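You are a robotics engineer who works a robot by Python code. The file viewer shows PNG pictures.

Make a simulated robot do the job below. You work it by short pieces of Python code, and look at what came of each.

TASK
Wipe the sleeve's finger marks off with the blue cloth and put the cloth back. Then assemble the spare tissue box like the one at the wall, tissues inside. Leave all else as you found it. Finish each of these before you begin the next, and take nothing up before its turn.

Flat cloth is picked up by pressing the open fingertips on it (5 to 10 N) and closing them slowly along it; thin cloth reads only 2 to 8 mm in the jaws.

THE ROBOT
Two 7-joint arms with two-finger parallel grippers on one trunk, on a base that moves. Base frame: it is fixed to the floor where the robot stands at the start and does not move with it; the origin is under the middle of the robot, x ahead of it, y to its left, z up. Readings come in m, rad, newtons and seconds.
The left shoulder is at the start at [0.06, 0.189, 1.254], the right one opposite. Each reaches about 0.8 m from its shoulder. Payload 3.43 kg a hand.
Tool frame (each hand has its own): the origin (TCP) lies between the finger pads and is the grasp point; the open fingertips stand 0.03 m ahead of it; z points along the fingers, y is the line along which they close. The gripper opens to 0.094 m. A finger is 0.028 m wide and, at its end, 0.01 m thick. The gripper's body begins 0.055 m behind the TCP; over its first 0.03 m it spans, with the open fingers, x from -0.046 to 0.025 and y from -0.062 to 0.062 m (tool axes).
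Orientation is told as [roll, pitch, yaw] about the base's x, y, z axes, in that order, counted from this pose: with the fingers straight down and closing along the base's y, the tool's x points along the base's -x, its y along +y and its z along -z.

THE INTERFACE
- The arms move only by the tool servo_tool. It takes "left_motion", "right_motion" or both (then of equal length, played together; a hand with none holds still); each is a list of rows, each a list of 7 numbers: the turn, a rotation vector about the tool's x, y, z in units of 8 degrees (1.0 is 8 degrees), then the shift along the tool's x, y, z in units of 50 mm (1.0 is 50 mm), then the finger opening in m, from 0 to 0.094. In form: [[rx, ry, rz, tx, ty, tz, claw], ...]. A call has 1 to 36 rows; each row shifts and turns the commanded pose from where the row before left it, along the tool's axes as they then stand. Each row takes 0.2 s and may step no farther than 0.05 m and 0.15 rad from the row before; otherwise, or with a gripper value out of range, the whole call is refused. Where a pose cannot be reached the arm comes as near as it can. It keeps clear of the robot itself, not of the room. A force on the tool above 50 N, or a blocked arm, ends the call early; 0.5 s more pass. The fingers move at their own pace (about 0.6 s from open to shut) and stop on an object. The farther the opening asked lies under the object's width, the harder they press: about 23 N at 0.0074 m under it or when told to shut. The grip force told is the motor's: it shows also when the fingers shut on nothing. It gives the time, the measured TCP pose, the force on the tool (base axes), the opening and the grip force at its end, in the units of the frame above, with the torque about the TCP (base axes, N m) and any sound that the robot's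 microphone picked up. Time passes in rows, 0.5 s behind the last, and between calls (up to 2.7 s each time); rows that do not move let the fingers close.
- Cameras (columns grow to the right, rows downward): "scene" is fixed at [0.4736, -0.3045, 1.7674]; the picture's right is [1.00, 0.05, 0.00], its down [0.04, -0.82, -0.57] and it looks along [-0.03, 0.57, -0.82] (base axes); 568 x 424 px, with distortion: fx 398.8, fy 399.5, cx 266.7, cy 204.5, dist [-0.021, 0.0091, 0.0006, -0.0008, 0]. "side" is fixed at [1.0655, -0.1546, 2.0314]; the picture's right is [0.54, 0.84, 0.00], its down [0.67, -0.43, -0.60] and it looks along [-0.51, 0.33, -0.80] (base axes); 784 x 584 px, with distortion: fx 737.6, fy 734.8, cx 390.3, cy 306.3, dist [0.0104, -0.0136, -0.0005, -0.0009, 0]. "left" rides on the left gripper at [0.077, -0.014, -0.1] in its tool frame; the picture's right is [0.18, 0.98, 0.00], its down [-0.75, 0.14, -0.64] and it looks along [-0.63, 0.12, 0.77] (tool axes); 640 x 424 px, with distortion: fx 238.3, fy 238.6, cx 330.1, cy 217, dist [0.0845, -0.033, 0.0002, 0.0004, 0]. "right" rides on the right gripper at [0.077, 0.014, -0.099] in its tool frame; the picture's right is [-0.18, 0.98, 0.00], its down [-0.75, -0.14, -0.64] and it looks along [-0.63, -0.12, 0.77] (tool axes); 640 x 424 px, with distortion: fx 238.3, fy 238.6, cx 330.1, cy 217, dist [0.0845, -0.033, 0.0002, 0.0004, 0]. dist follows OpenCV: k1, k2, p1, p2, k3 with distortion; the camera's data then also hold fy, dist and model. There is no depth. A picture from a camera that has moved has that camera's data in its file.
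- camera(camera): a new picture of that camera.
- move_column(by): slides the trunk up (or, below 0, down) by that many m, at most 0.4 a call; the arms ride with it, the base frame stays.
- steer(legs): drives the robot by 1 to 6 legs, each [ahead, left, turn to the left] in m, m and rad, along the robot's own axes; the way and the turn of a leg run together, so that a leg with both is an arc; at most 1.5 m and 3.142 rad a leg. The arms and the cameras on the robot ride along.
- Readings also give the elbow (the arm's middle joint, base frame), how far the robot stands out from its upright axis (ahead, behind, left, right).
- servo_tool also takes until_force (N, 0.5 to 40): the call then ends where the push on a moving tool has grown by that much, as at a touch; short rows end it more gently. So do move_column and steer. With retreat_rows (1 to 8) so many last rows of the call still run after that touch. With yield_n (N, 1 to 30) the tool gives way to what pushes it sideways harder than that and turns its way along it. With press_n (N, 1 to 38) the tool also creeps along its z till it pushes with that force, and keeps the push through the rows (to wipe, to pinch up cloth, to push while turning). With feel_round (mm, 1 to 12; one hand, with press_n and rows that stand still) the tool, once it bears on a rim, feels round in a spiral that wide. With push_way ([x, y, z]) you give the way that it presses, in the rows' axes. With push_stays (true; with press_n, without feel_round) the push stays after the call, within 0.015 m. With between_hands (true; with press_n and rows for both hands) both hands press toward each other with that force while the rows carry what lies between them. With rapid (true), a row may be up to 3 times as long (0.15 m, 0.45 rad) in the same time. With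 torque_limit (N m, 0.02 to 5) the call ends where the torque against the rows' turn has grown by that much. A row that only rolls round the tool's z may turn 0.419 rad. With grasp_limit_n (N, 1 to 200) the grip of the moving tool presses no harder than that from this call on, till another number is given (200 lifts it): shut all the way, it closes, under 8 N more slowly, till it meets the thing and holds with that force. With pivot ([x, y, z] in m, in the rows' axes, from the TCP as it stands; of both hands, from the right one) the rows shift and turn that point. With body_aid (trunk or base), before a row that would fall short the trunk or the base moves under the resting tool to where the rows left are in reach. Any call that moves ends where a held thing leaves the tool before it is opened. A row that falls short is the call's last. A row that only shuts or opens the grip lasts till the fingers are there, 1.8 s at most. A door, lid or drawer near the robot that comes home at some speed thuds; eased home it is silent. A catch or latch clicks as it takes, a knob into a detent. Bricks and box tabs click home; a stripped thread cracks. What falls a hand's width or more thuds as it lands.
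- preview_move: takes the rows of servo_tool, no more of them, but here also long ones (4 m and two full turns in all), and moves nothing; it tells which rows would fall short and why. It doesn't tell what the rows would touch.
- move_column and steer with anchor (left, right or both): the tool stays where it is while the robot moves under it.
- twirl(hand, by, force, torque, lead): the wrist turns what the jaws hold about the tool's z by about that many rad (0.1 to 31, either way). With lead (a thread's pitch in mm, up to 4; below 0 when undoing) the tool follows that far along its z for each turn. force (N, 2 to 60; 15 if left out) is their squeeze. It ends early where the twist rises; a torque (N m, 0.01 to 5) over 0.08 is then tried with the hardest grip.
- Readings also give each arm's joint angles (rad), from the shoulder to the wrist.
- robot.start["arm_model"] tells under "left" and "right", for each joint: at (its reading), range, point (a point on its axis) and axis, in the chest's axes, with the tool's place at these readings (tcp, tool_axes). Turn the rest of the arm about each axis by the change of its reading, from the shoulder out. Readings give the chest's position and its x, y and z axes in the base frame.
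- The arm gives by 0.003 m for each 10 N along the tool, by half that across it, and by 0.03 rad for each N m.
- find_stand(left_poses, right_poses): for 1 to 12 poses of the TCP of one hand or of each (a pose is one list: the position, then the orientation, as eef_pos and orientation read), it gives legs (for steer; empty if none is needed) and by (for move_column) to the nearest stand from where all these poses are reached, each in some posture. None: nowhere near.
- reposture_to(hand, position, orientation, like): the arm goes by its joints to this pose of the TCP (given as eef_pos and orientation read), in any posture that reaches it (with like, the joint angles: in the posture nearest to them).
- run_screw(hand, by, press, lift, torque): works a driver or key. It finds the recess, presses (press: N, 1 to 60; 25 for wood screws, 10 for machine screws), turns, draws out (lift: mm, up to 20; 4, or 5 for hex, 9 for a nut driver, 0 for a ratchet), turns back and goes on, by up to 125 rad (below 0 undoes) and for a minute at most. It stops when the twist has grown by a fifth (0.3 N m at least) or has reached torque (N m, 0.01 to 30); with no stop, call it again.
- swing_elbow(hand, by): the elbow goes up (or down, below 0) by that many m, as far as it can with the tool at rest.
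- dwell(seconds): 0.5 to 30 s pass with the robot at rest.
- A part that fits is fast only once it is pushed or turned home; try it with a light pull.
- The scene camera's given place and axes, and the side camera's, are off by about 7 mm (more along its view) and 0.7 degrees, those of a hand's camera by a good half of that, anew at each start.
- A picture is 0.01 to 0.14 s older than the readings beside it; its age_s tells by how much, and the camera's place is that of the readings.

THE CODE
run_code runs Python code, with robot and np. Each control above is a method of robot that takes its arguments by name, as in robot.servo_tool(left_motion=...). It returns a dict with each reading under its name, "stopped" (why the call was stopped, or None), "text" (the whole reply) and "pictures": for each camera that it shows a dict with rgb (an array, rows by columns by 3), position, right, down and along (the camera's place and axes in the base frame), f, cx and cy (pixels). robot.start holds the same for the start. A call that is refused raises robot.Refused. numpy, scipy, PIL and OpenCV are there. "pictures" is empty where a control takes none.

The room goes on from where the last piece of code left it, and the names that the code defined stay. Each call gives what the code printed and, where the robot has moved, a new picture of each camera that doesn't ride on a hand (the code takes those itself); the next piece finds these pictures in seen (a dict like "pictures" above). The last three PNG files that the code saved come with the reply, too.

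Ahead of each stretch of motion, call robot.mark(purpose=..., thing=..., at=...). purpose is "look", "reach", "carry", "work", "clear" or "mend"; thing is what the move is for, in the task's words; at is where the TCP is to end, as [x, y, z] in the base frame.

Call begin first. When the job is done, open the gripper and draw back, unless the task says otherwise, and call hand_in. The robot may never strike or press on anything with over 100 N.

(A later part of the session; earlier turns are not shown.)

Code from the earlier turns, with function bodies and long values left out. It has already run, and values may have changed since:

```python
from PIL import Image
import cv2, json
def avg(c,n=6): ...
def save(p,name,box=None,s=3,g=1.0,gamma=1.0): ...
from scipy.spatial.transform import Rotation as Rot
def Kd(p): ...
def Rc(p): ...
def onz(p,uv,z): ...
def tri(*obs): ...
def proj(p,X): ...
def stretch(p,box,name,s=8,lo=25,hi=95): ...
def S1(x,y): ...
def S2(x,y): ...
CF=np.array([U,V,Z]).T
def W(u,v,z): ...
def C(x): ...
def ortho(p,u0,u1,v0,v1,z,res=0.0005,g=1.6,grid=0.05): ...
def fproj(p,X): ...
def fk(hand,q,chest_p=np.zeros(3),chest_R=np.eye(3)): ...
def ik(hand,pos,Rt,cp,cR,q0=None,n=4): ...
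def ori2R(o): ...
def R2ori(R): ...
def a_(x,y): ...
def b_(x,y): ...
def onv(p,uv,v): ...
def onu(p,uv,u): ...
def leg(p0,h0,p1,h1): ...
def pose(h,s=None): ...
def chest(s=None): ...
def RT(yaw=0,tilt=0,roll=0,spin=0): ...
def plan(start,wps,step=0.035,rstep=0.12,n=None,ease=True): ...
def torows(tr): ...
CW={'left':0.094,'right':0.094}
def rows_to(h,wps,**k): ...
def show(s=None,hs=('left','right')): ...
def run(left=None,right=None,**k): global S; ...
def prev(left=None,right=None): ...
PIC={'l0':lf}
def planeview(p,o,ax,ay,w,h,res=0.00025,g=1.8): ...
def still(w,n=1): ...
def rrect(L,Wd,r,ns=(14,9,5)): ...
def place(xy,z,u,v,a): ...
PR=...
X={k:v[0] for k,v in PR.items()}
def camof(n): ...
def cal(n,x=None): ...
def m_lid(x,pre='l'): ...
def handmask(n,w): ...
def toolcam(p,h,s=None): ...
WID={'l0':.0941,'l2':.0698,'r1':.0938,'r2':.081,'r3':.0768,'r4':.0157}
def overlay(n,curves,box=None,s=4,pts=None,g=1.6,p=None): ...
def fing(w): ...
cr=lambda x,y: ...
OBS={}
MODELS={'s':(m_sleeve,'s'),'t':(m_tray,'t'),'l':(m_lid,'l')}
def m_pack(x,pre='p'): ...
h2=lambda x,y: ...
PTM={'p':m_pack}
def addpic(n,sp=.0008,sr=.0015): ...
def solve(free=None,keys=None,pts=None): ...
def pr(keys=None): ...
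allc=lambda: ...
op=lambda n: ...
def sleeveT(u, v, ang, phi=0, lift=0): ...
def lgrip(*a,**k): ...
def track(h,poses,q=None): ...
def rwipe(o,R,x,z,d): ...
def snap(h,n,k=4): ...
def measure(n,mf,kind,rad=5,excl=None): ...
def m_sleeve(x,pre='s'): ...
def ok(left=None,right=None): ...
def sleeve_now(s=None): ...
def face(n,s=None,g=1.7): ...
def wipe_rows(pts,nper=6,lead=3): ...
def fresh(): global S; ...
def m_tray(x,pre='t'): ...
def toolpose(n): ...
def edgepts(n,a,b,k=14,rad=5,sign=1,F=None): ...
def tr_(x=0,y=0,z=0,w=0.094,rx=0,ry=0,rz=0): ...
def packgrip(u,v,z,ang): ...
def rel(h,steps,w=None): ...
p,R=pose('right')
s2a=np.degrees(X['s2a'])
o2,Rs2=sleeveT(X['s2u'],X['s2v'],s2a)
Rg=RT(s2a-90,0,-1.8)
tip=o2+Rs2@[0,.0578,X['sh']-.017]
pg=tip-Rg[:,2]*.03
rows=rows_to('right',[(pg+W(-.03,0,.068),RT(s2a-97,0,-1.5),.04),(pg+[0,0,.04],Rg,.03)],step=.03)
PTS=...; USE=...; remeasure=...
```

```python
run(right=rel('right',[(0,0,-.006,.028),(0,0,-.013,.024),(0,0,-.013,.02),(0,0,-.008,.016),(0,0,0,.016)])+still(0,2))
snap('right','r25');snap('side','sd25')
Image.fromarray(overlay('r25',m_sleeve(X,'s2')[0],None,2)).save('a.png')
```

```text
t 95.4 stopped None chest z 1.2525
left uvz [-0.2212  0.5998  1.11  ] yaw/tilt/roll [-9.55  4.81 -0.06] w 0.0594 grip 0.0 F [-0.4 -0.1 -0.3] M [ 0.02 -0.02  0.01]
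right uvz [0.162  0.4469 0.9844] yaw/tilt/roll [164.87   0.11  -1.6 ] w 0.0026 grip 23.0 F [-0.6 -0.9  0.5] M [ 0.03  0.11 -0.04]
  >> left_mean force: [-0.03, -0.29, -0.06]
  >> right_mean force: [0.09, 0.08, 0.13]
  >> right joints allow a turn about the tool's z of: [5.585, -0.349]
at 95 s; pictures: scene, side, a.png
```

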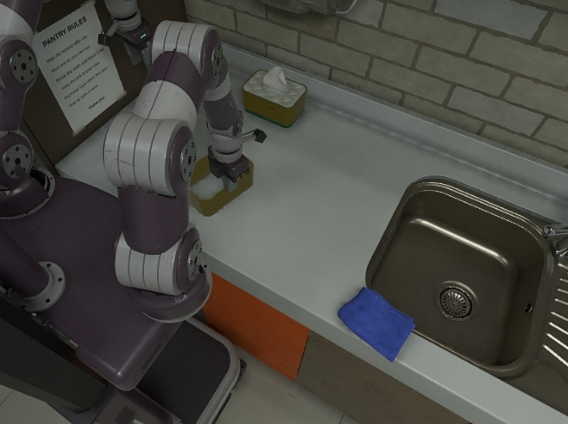

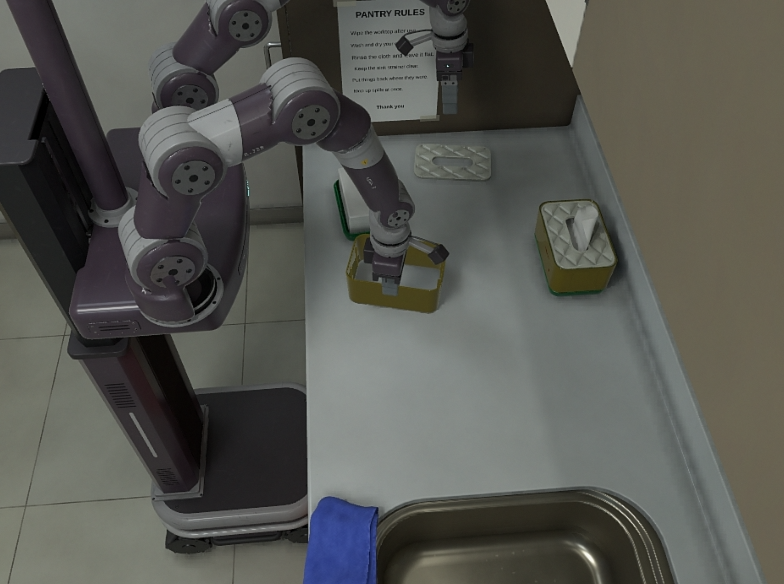

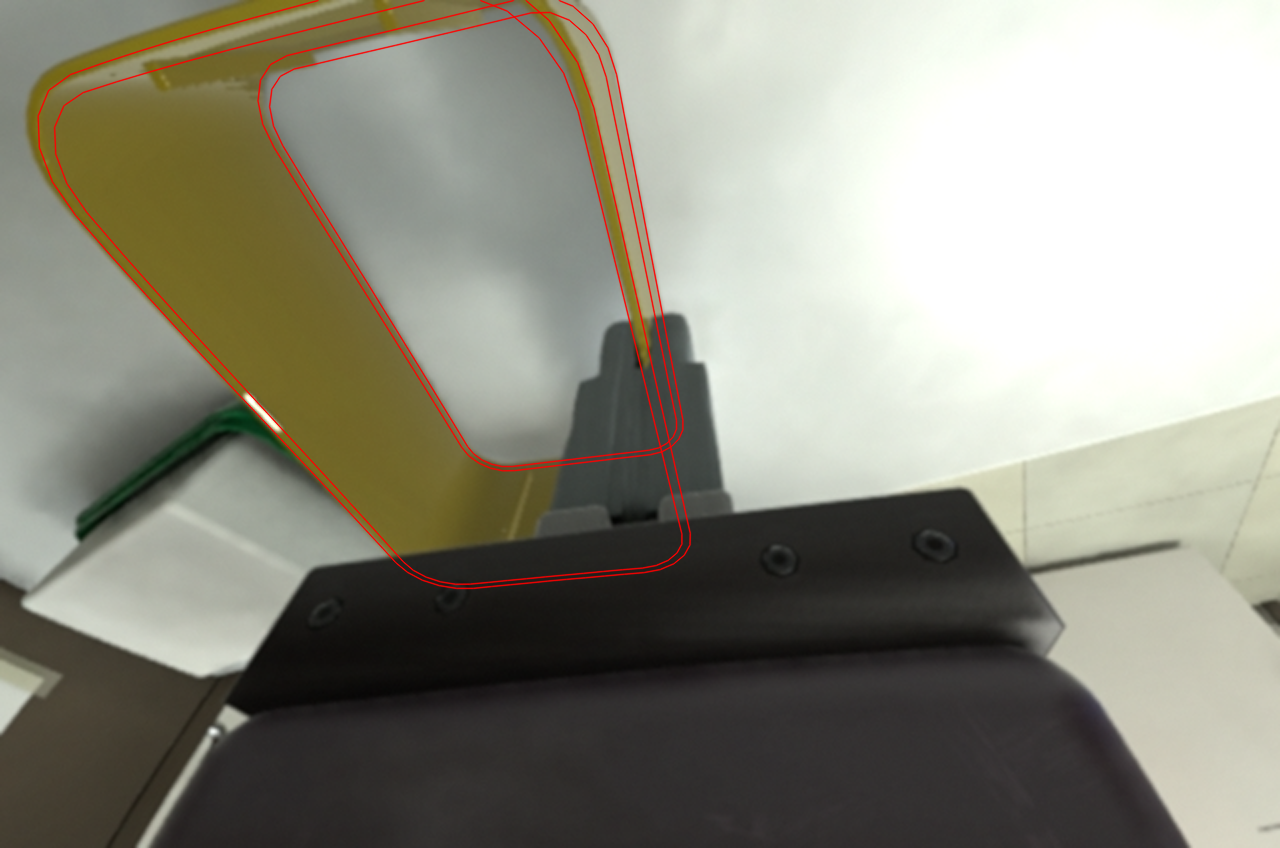

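```python
s2a=np.degrees(X['s2a']);o2,Rs2=sleeveT(X['s2u'],X['s2v'],s2a)
p,R=pose('right');hp=Rs2.T@(p-o2);hR=Rs2.T@R;print(hp)
def sgrip(u,v,z,ang):
    Rk=CF@Rot.from_euler('z',np.radians(ang)).as_matrix();return W(u,v,z)+Rk@hp,Rk@hR
ang=np.degrees(X['ta'])+180
wr=[(*sgrip(X['s2u'],X['s2v'],.955,s2a),0),(*sgrip(.06,.45,.985,s2a-16),0),(*sgrip(X['tu']+.015,X['tv']+.003,.985,ang+4),0),(*sgrip(X['tu'],X['tv'],.970,ang),0)]
rows=rows_to('right',wr,step=.025,rstep=.11)+still(0)
if ok(right=rows):
    robot.mark(purpose='carry',thing='sleeve',at=list(sgrip(X['tu'],X['tv'],.9125,ang)[0]))
    run(right=rows);print(C(wr[-1][0]))
    snap('right','r26');snap('side','sd26')
    def m_sl6(x,pre):
        f=lambda d,z:np.c_[rrect(x['sL']-2*d,x['sW']-2*d,x['sr']-d),np.full(66,z)]
        R=CF@Rot.from_euler('ZYX',[x[pre+'a'],x[pre+'b'],x[pre+'c']]).as_matrix();o=W(x[pre+'u'],x[pre+'v'],x[pre+'z'])
        return [o+c@R.T for c in(f(x['stap'],0),f(0,x['sh']),f(x['st'],x['sh']),f(x['st']+x['stap'],0))],False
    def newsleeve(pre):
        p,R=pose('right');Rk=R@hR.T;o=C(p-Rk@hp);e=Rot.from_matrix(CF.T@Rk).as_euler('ZYX')
        for k,v,s in zip('uvzabc',[*o,*e],[.003]*3+[.02]*3): PR[pre+k]=(v,s);X[pre+k]=v
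        MODELS[pre]=(lambda x:m_sl6(x,pre),'s');print('expected',o,np.degrees(e))
    newsleeve('s3')
    Image.fromarray(overlay('r26',m_sl6(X,'s3')[0]+m_tray(X)[0],None,2)).save('a.png');Image.fromarray(overlay('sd26',m_sl6(X,'s3')[0],(290,110,440,260),7)).save('b.png')
```

```text
[-0.001   0.0591  0.0835]
every row is in reach
t 99.7 stopped None chest z 1.2537
left uvz [-0.2214  0.5997  1.1099] yaw/tilt/roll [-9.55  4.81 -0.06] w 0.0594 grip 0.0 F [-0.5 -0.5  0. ] M [0.02 0.   0.  ]
right uvz [-0.0985  0.3547  1.0547] yaw/tilt/roll [96.28  0.29 -1.43] w 0.0026 grip 22.9 F [-0.   1.3 -0.9] M [-0.06 -0.06  0.02]
  >> right joints allow a turn about the tool's z of: [3.491, -2.269]
[-0.0986  0.3563  1.0535]
expected [-0.1059  0.4131  0.971 ] [-174.0119   -0.171     0.1728]
at 100 s; pictures: scene, side, a.png, b.png
```

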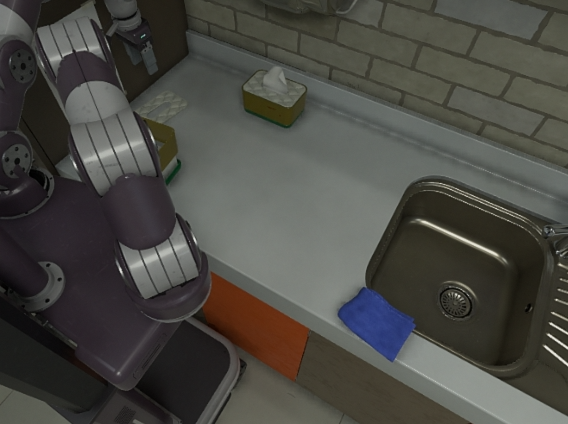

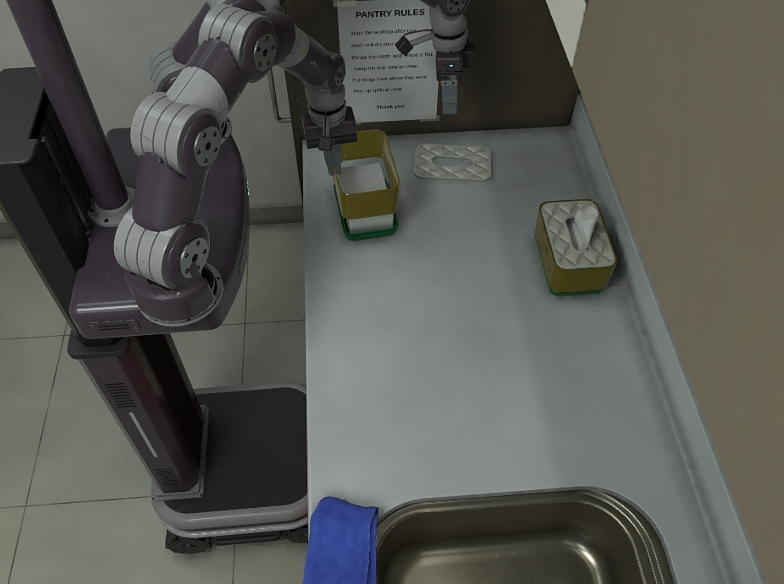

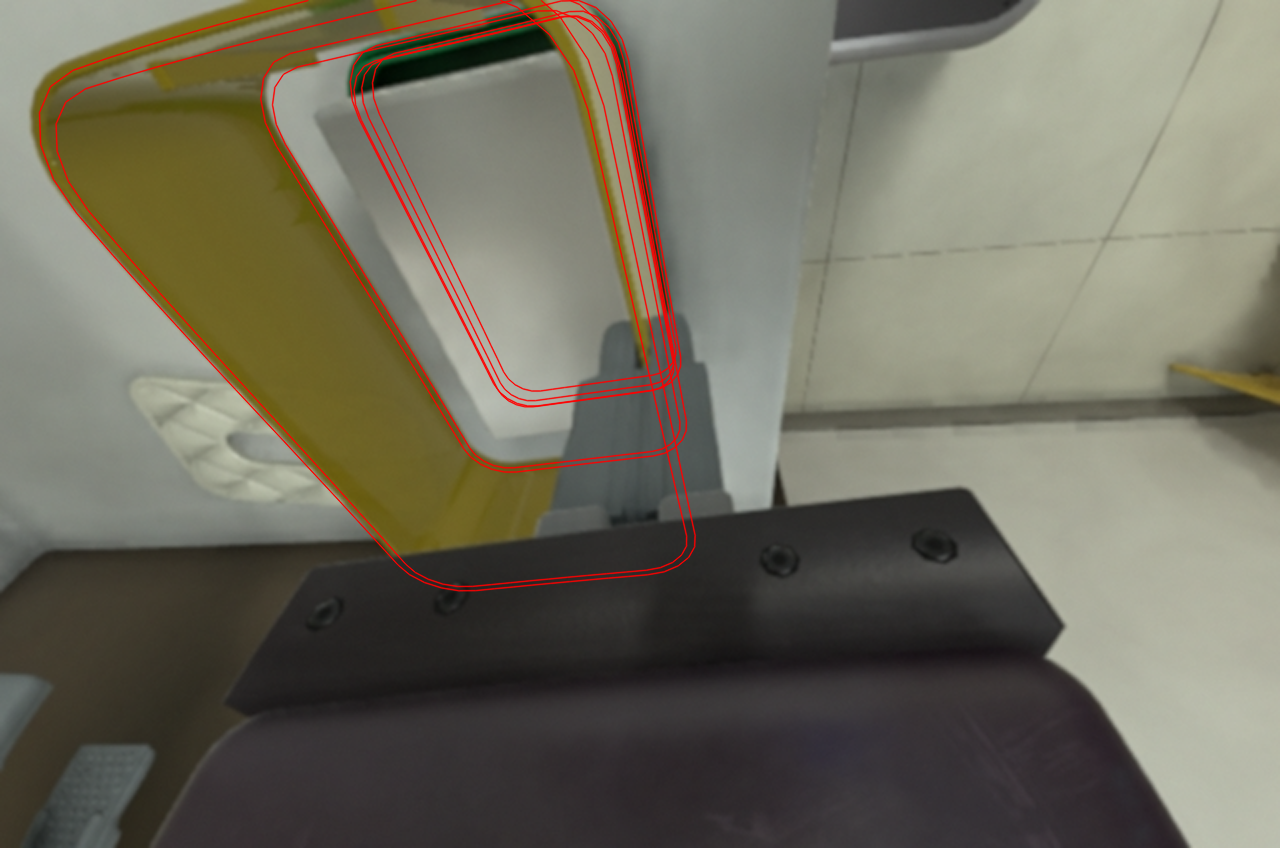

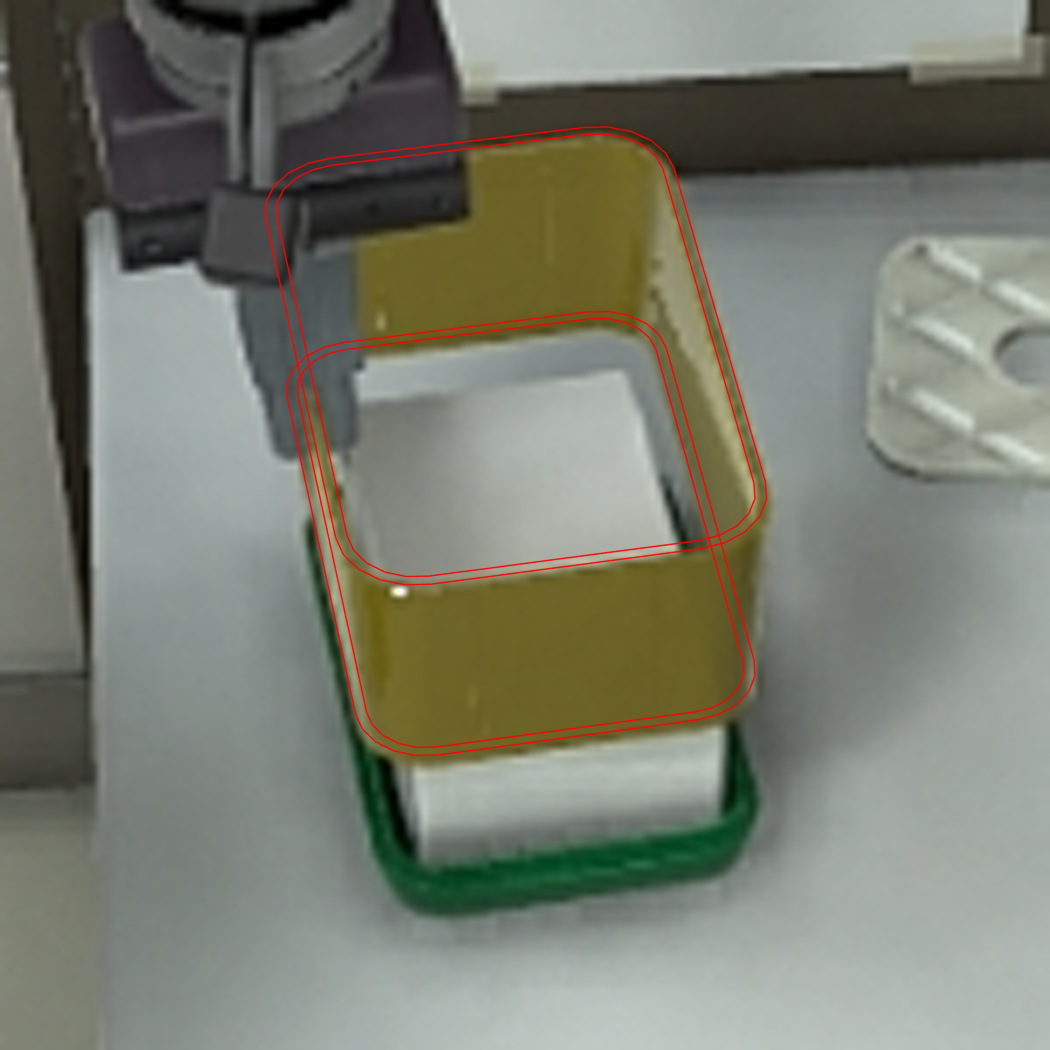

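```python
def solidmask(n,cur,d=5):
    p=cal(n);M=np.zeros(p['rgb'].shape[:2],np.uint8);px=[fproj(p,c) for c in cur];N=len(px[0])
    for a,b in zip(px[:-1],px[1:]):
        for j in range(N): cv2.fillPoly(M,[np.round([a[j],a[(j+1)%N],b[(j+1)%N],b[j]]).astype(np.int32)],1)
    return cv2.dilate(M,np.ones((d,d),np.uint8))
def fit_sleeve(pre,rn,sn,tray=True):
    free=[pre+k for k in'uvzabc']+[k for k in PR if k.startswith(rn+'_')]
    for rad in[6,4,2]:
        remeasure([(rn,pre),(sn,pre)],rad);keys=[(rn,pre),(sn,pre)]
        if tray:
            M=np.zeros(PIC[rn]['rgb'].shape[:2],np.uint8);cv2.fillPoly(M,[cv2.convexHull(fproj(cal(rn),np.vstack(m_pack(X,'p2')[0])).astype(np.int32))],1)
            OBS[(rn,'t')]=measure(rn,m_tray,'t',rad,handmask(rn,WID[rn])|solidmask(rn,m_sl6(X,pre)[0],3)|cv2.dilate(M,np.ones((5,5),np.uint8)));keys.append((rn,'t'))
        rep,sg=solve(free,keys,[])
    rep();print()
    d=np.array([X[pre+'u']-X['tu'],X[pre+'v']-X['tv'],X[pre+'z']-X['zc']]);e=np.degrees([(X[pre+'a']-X['ta'])%(2*np.pi)-np.pi,X[pre+'b'],X[pre+'c']])
    print('off tray',d,e,'sd',np.array([sg[pre+k] for k in'uvzabc']),'pic',np.array([X[k] for k in free[6:]]))
    Image.fromarray(overlay(rn,m_sl6(X,pre)[0]+m_tray(X)[0][1:],(0,0,380,290),4,op(rn))).save('a.png');Image.fromarray(overlay(sn,m_sl6(X,pre)[0],(290,110,440,260),7,op(sn))).save('b.png')
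    return d,e
d,e=fit_sleeve('s3','r26','sd26')
```

```text
r26 s3 55 med 0.09; sd26 s3 64 med 0.11; r26 t 22 med 0.14; 
off tray [ 0.0022 -0.0015  0.068 ] [0.2895 0.0594 0.5702] sd [0.0002 0.0003 0.0004 0.0035 0.0024 0.003 ] pic [ 0.0007 -0.0001 -0.0005  0.0005  0.0003  0.0003]
at 100 s; pictures: a.png, b.png
```

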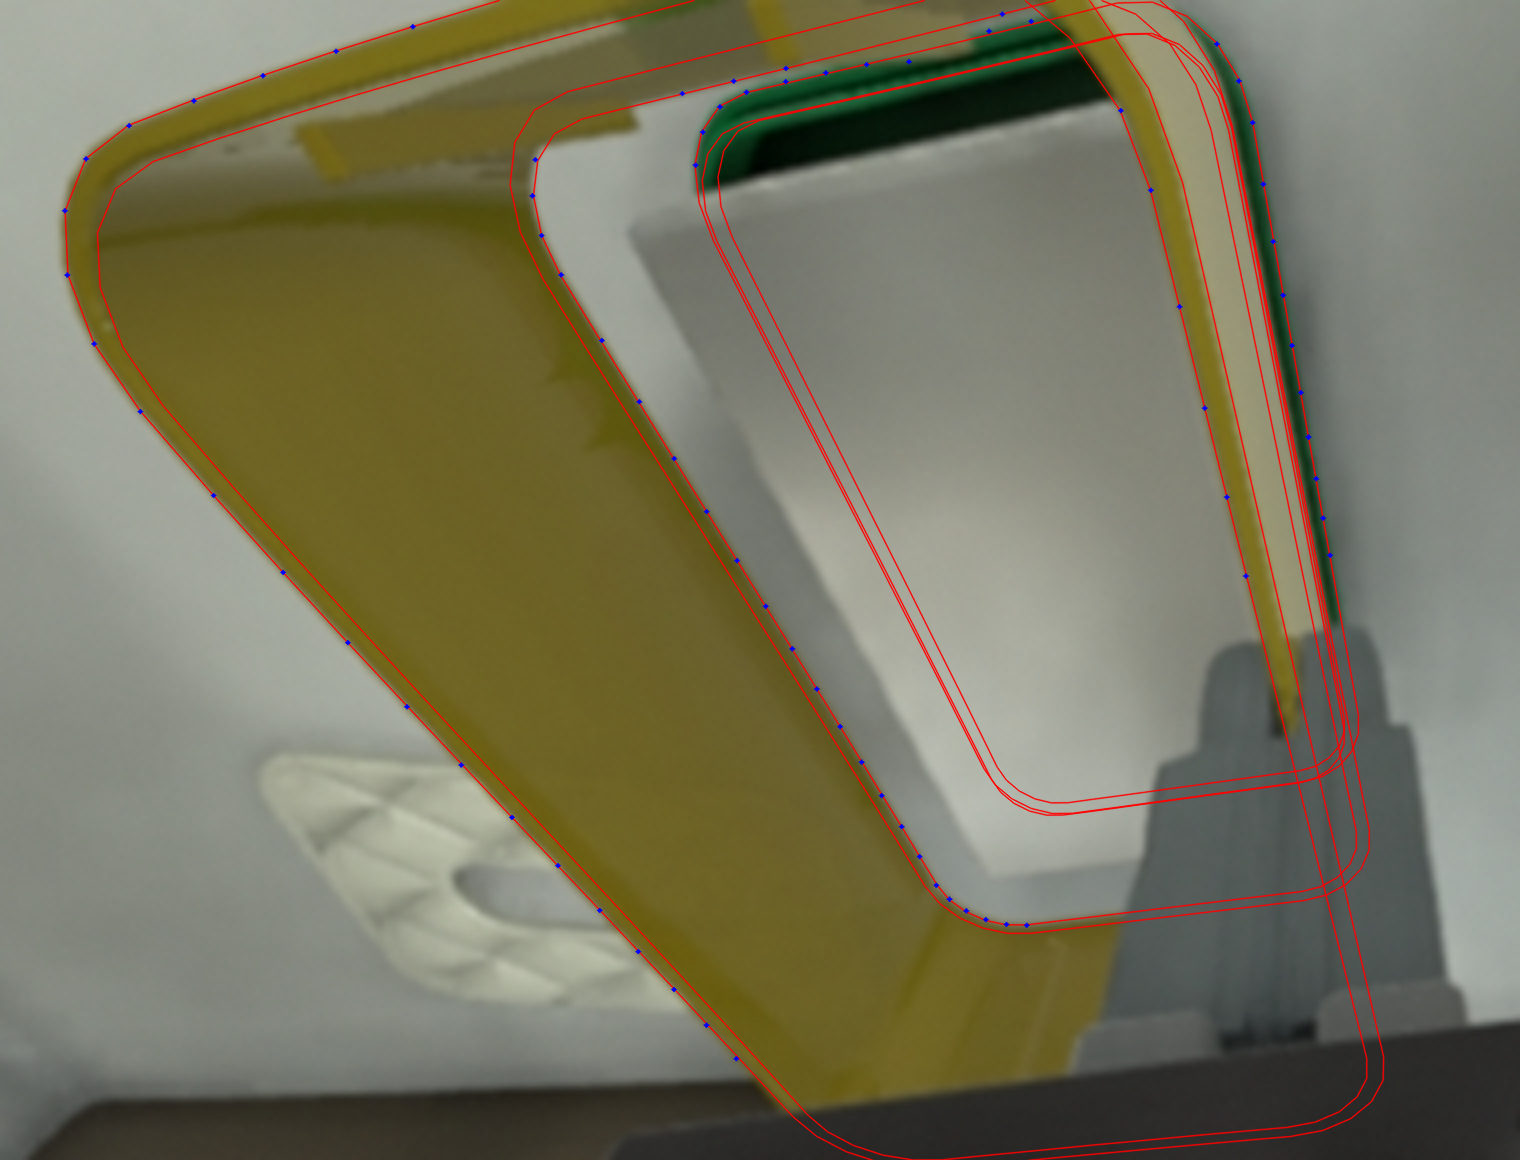

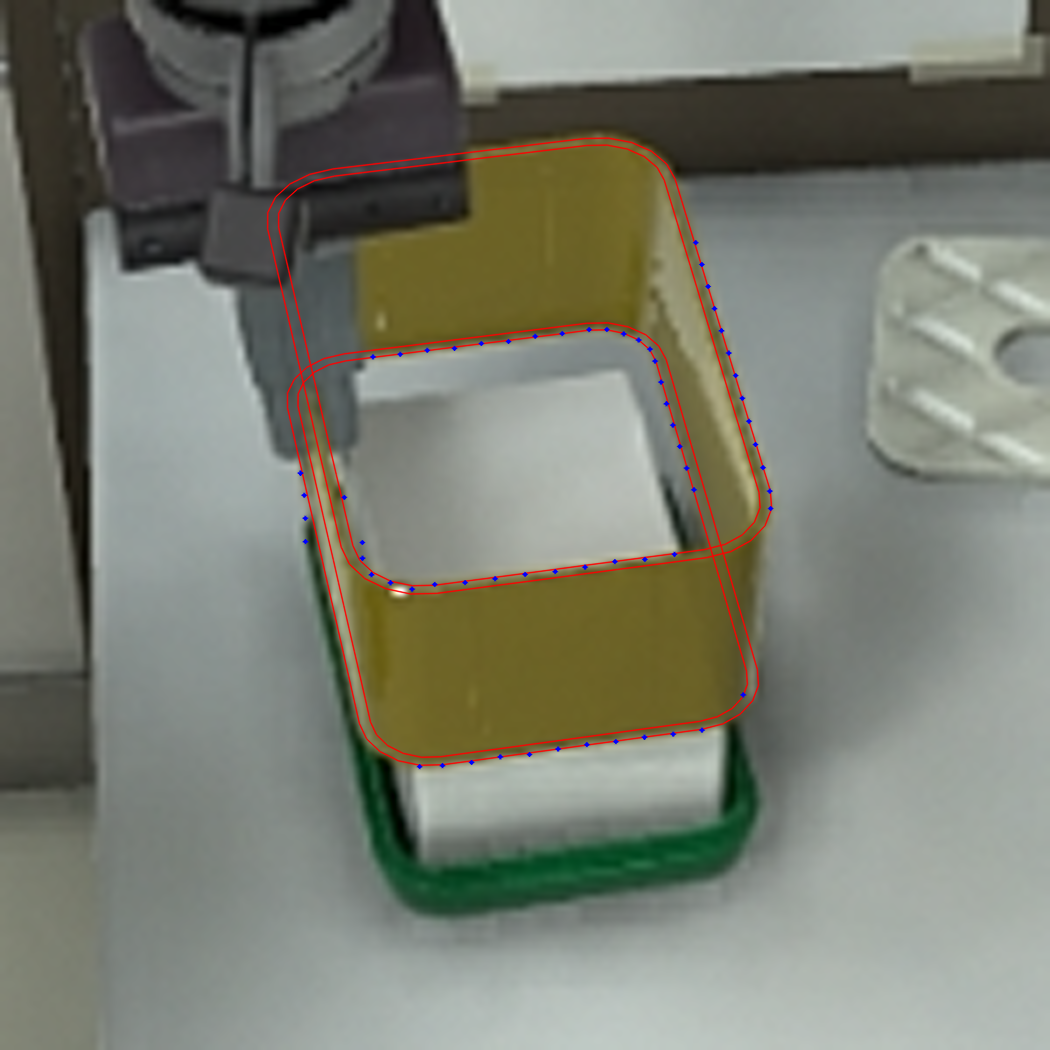

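```python
def corr(pre,z):
    p,R=pose('right');Rk=CF@Rot.from_euler('ZYX',[X[pre+'a'],X[pre+'b'],X[pre+'c']]).as_matrix();o=W(X[pre+'u'],X[pre+'v'],X[pre+'z'])
    Rt=CF@Rot.from_euler('z',X['ta']+np.pi).as_matrix();D=Rt@Rk.T
    return W(X['tu'],X['tv'],z)+D@(p-o),D@R,0
rows=rows_to('right',[corr('s3',.963),corr('s3',.925)],step=.005,ease=False)
run(right=rows,until_force=4)
snap('right','r27',6);snap('side','sd27');newsleeve('s4')
d,e=fit_sleeve('s4','r27','sd27')
```

```text
t 101.9 stopped None chest z 1.2537
left uvz [-0.2215  0.5998  1.1098] yaw/tilt/roll [-9.55  4.81 -0.17] w 0.0594 grip 0.2 F [-0.9  0.3 -0.6] M [ 0.01 -0.03  0.01]
right uvz [-0.1024  0.3572  1.0085] yaw/tilt/roll [95.82  0.06 -2.06] w 0.0026 grip 23.3 F [-0.5 -0.8 -1.5] M [-0.05 -0.01  0.02]
  >> right joints allow a turn about the tool's z of: [3.491, -2.269]
expected [-0.1091  0.4165  0.9255] [-174.4715    0.055    -0.4587]
r27 s4 30 med 0.09; sd27 s4 48 med 0.16; r27 t 13 med 0.1; 
off tray [-0.0001  0.0019  0.0239] [-0.2313  0.1393 -0.5515] sd [0.0004 0.0005 0.0005 0.0047 0.0036 0.0056] pic [ 0.0006  0.0003 -0.0008  0.0005  0.0001  0.0005]
at 102 s; pictures: scene, side, a.png, b.png
```

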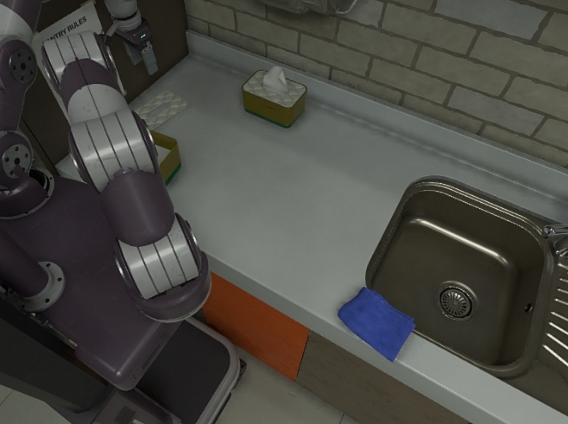

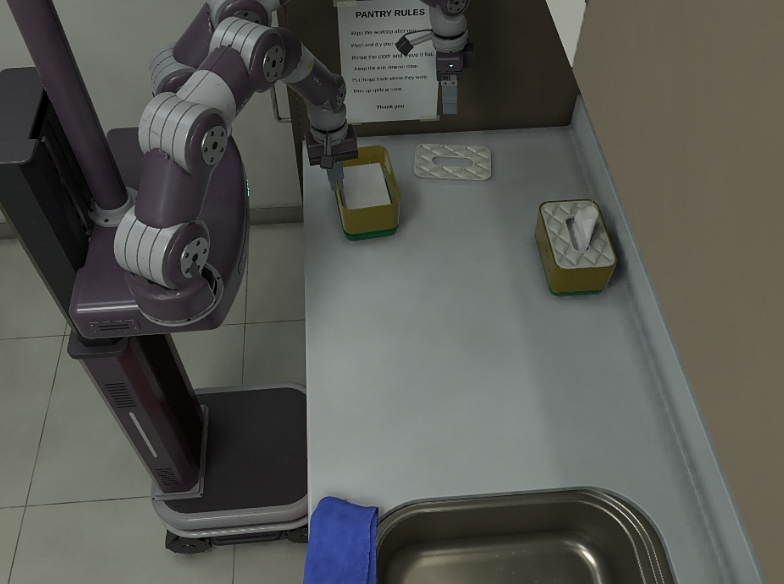

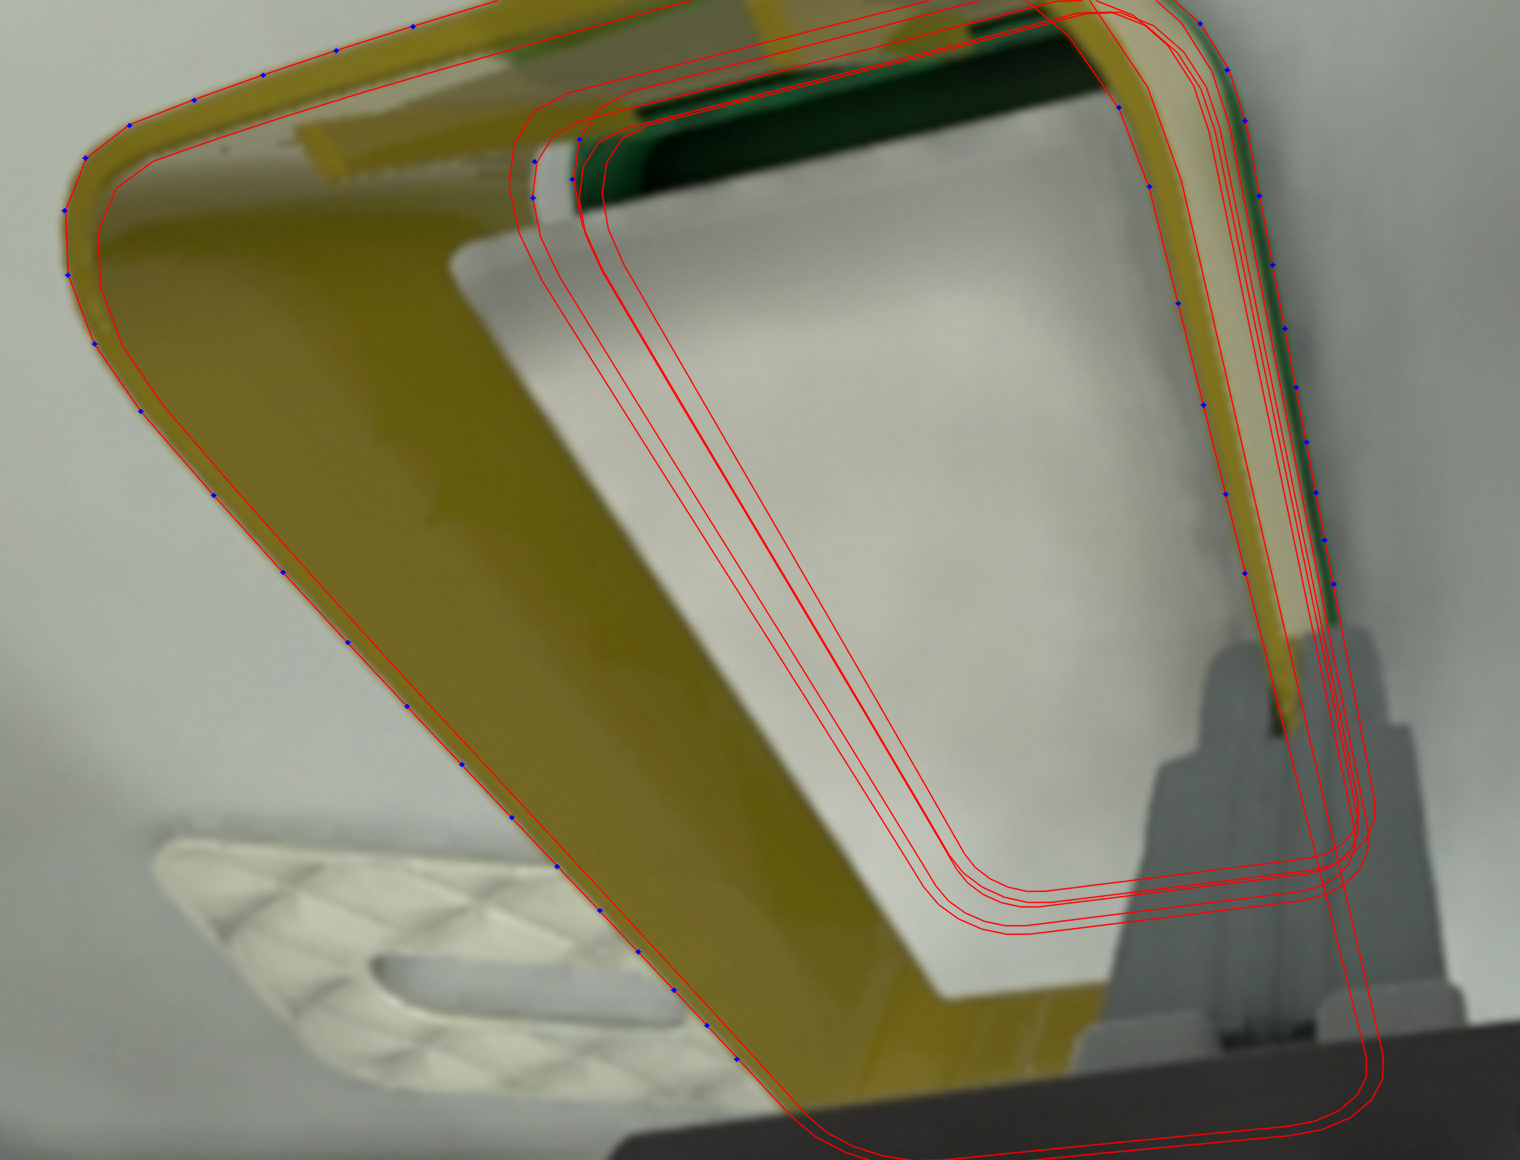

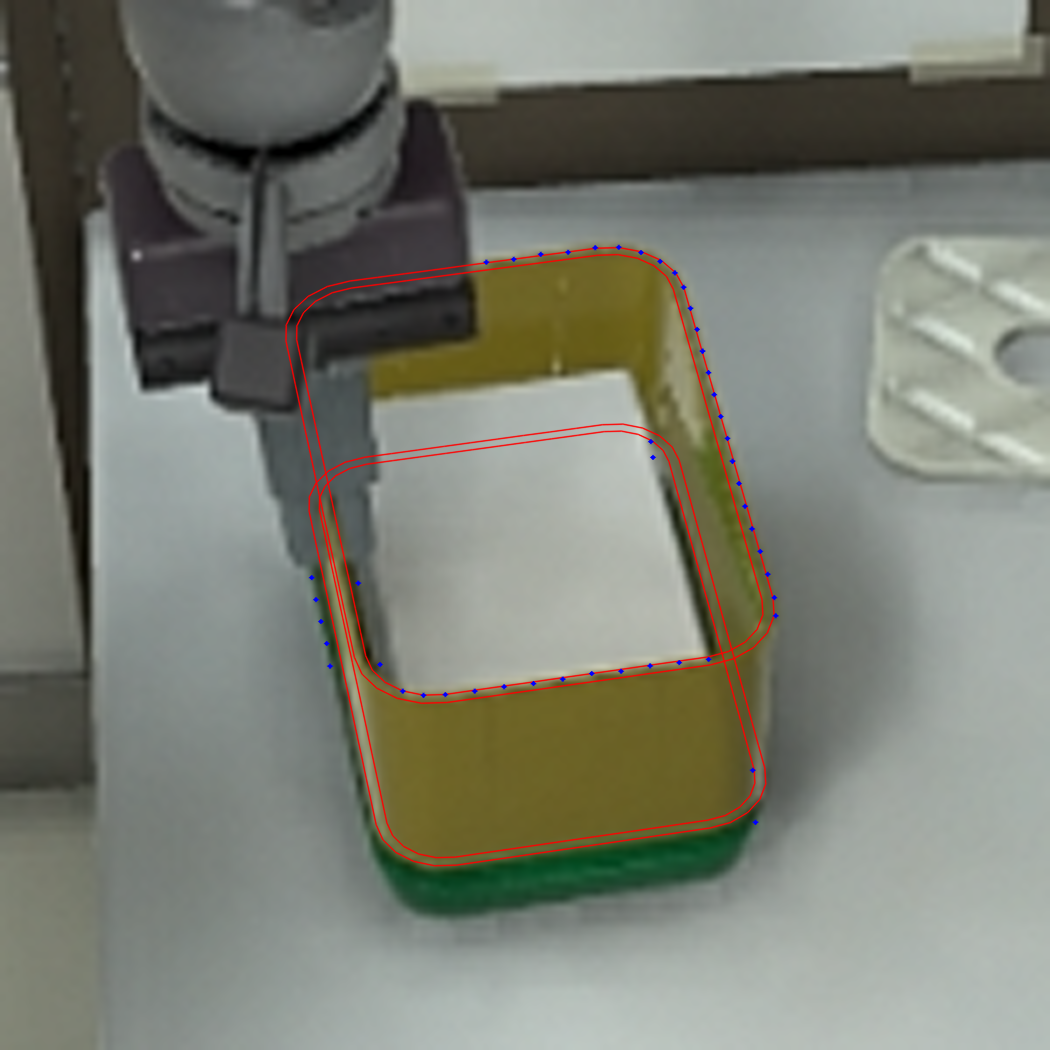

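```python
def viacam(rn):
    a=cal('r26');b=cal(rn);Rk=CF@Rot.from_euler('ZYX',[X['s3a'],X['s3b'],X['s3c']]).as_matrix();o=W(X['s3u'],X['s3v'],X['s3z'])
    D=Rc(b)@np.linalg.inv(Rc(a));o2=C(b['position']+D@(o-a['position']));e=Rot.from_matrix(CF.T@D@Rk).as_euler('ZYX')
    return o2-[X['tu'],X['tv'],X['zc']],np.degrees([(e[0]-X['ta'])%(2*np.pi)-np.pi,e[1],e[2]])
d2,e2=viacam('r27');print(d2,e2)
dm=(d+d2)/2;print(dm)
if abs(d2[1]-d[1])<.0012:
    run(right=rel('right',[(-dm[0],-dm[1],-.0005),(0,0,-.001)]+[(0,0,-.0013)]*11),until_force=5)
    snap('right','r28',6);snap('side','sd28');newsleeve('s5')
    d,e=fit_sleeve('s5','r28','sd28');print(viacam('r28'))
```

```text
[0.     0.0016 0.0241] [-0.2801  0.2891 -0.3371]
[-0.      0.0017  0.024 ]
t 104.7 stopped stopped in row 11 (right hand): the force on the tool changed by as much as was asked; the commanded pose now lies on the row's line, as far along as the tool got chest z 1.2536
left uvz [-0.2218  0.5998  1.1098] yaw/tilt/roll [-9.55  4.81 -0.17] w 0.0594 grip 0.0 F [-0.1 -0.4  0.7] M [-0.    0.02 -0.01]
right uvz [-0.1027  0.3568  0.9999] yaw/tilt/roll [95.88  0.06 -2.06] w 0.0026 grip 22.8 F [ 0.2 -0.2 -0.7] M [-0.06 -0.04  0.04]
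  >> right joints allow a turn about the tool's z of: [3.491, -2.269]
  >> heard: snap
  >> stopped in row 11 (right hand): the force on the tool changed by as much as was asked; the commanded pose now lies on the row's line, as far along as the tool got
expected [-0.1094  0.4162  0.9169] [-174.4142    0.055    -0.4587]
r28 s5 28 med 0.07; sd28 s5 61 med 0.26; 
off tray [-0.0008  0.0001  0.0154] [ 0.0168 -0.0156 -0.0942] sd [0.0007 0.0006 0.0007 0.0049 0.004  0.0075] pic [ 0.0002  0.0004 -0.0009  0.0004  0.0002  0.0002]
(array([-0.0006,  0.0002,  0.0152]), array([-0.1903,  0.2468, -0.2882]))
at 105 s; pictures: scene, side, a.png, b.png
```

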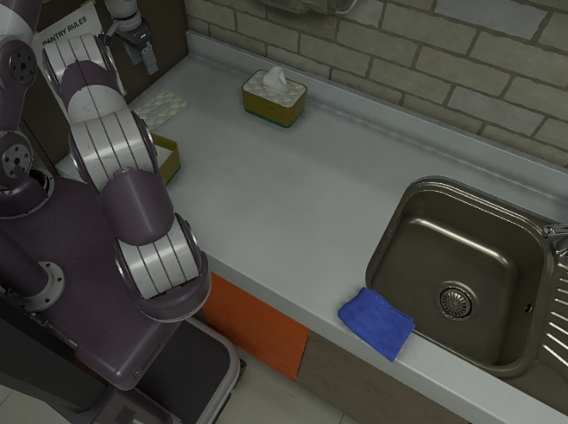

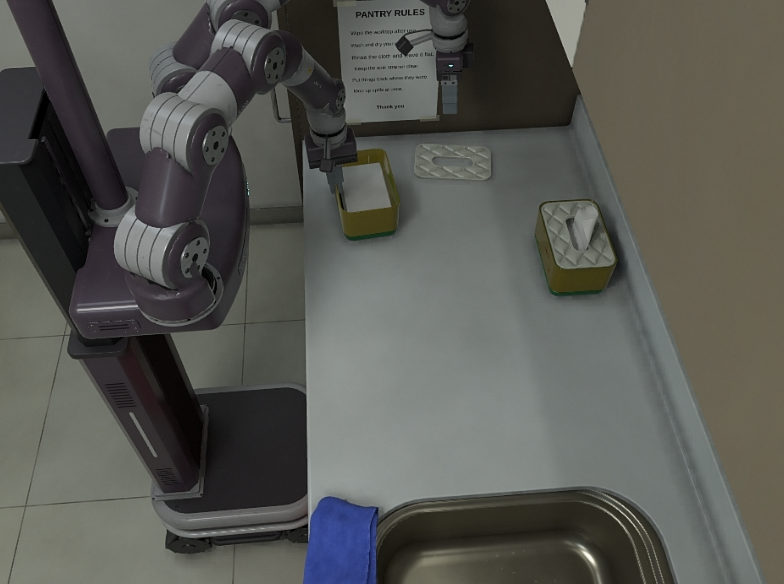

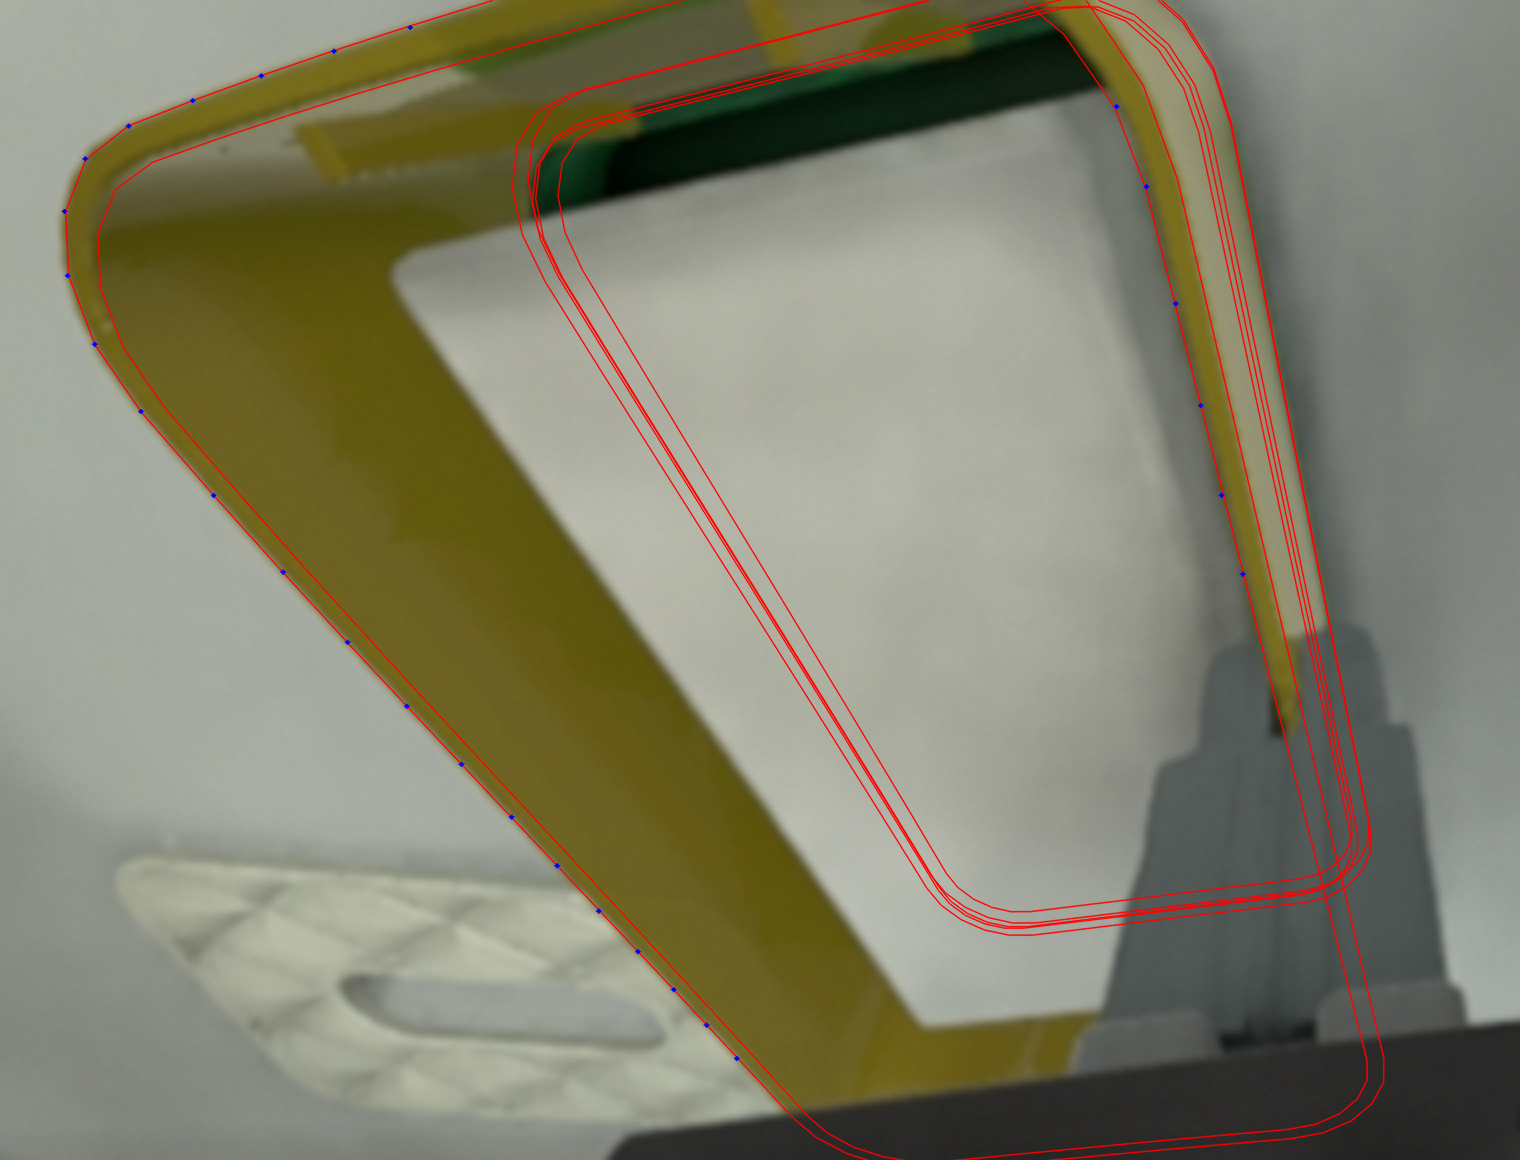

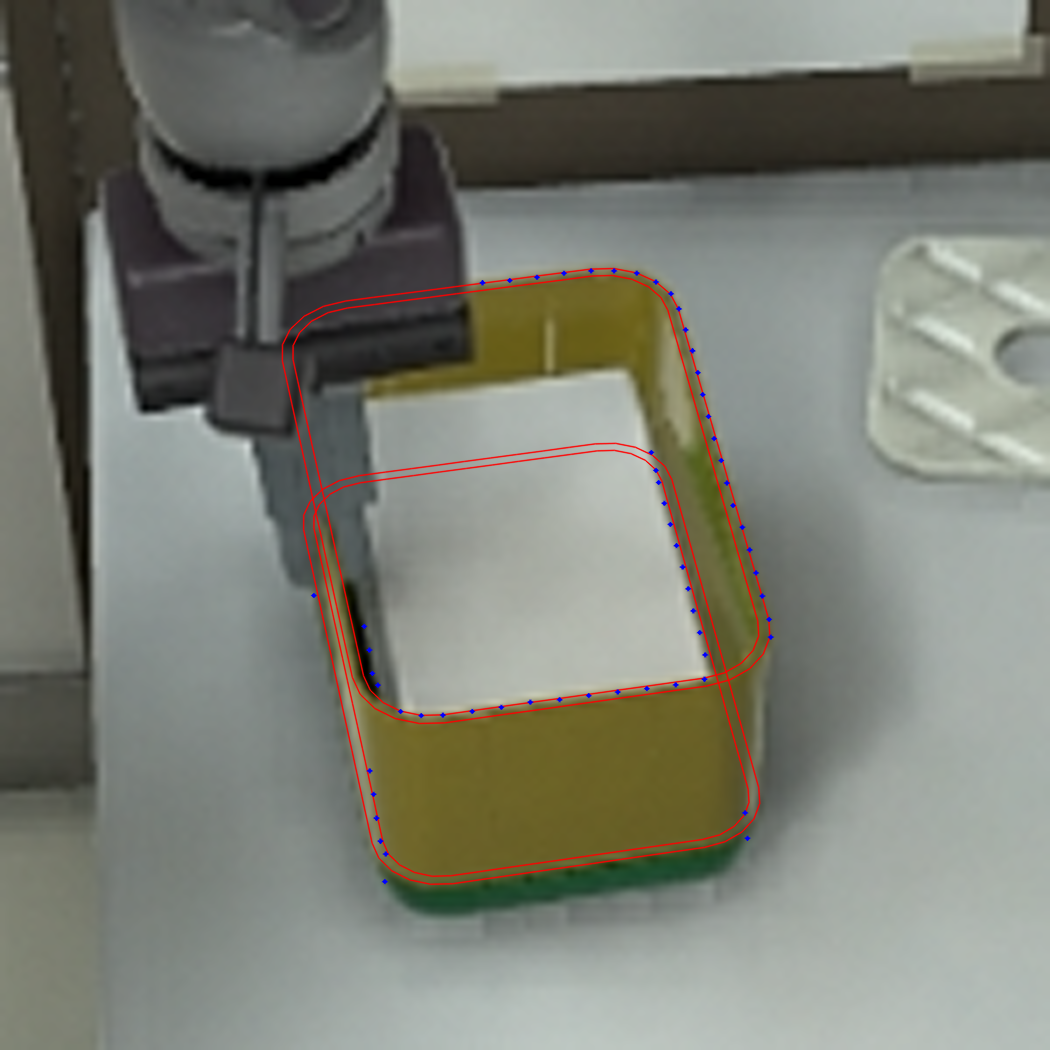

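```python
PR.update({'mu':(.072,.01),'mv':(.812,.01),'ma':(0,.05),'mz':(.913,.004)})
for k in PR: X.setdefault(k,PR[k][0])
def m_model(x):
    s=m_sleeve(x,'m')[0];t=m_tray(x,'m')[0];return [t[0],s[0],s[1],s[2]],False
MODELS['m']=(m_model,'s');MODELS['mt']=(m_model,'t')
mu=[(n,m) for n in('sd0','sc28' if 'sc28' in PIC else 'sc0','l21','r13','r8') for m in('m','mt')]
for rad in[5,3,2]:
    remeasure(mu,rad);rep,sg=solve(['mu','mv','ma','mz'],mu,[])
rep();print([(k,round(X[k],4)) for k in('mu','mv','ma','mz')],X['mz']-X['zc'])
Image.fromarray(np.hstack([overlay('sd0',m_model(X)[0],(520,190,630,305),7),overlay('l21',m_model(X)[0],(25,170,215,285),7)[:,:900]])).save('c.png')
robot.mark(purpose='work',thing='sleeve',at=list(pose('right')[0]-[0,0,.003]))
run(right=still(0,8),press_n=14)
snap('right','r29',6);snap('side','sd29');newsleeve('s6')
d,e=fit_sleeve('s6','r29','sd29',False)
```

```text
sd0 m 49 med 0.14; sd0 mt 17 med 0.25; sc0 m 43 med 0.13; sc0 mt 18 med 0.26; l21 m 6 med 0.09; l21 mt 21 med 0.11; r13 m 5 med 0.27; r13 mt 13 med 0.16; r8 m 5 med 0.24; r8 mt 9 med 0.08; [('mu', np.float64(0.0769)), ('mv', np.float64(0.8111)), ('ma', np.float64(-0.0055)), ('mz', np.float64(0.9174))] 0.01650326703389282
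t 106.4 stopped None chest z 1.2524
left uvz [-0.2209  0.5993  1.1102] yaw/tilt/roll [-9.55  4.81 -0.06] w 0.0594 grip 0.2 F [ 0.2 -0.1 -0.6] M [-0.   -0.01  0.  ]
right uvz [-0.1026  0.3568  0.9999] yaw/tilt/roll [95.82  0.06 -2.18] w 0.0026 grip 23.0 F [ 4.1 -0.4 11.4] M [-0.07 -0.05  0.01]
  >> left_mean force: [-0.19, 0.06, 0.13]
  >> right_mean force: [2.6, -2.26, 11.73]
  >> right joints allow a turn about the tool's z of: [3.491, -2.269]
expected [-0.1093  0.4163  0.917 ] [-174.4718    0.0544   -0.5732]
r29 s6 28 med 0.09; sd29 s6 63 med 0.24; 
off tray [-0.0005  0.      0.0152] [-0.0008  0.0056 -0.1481] sd [0.0007 0.0006 0.0007 0.005  0.004  0.0077] pic [ 0.0003  0.0005 -0.001   0.0005  0.0002  0.0003]
at 106 s; pictures: scene, side, c.png, a.png, b.png
```

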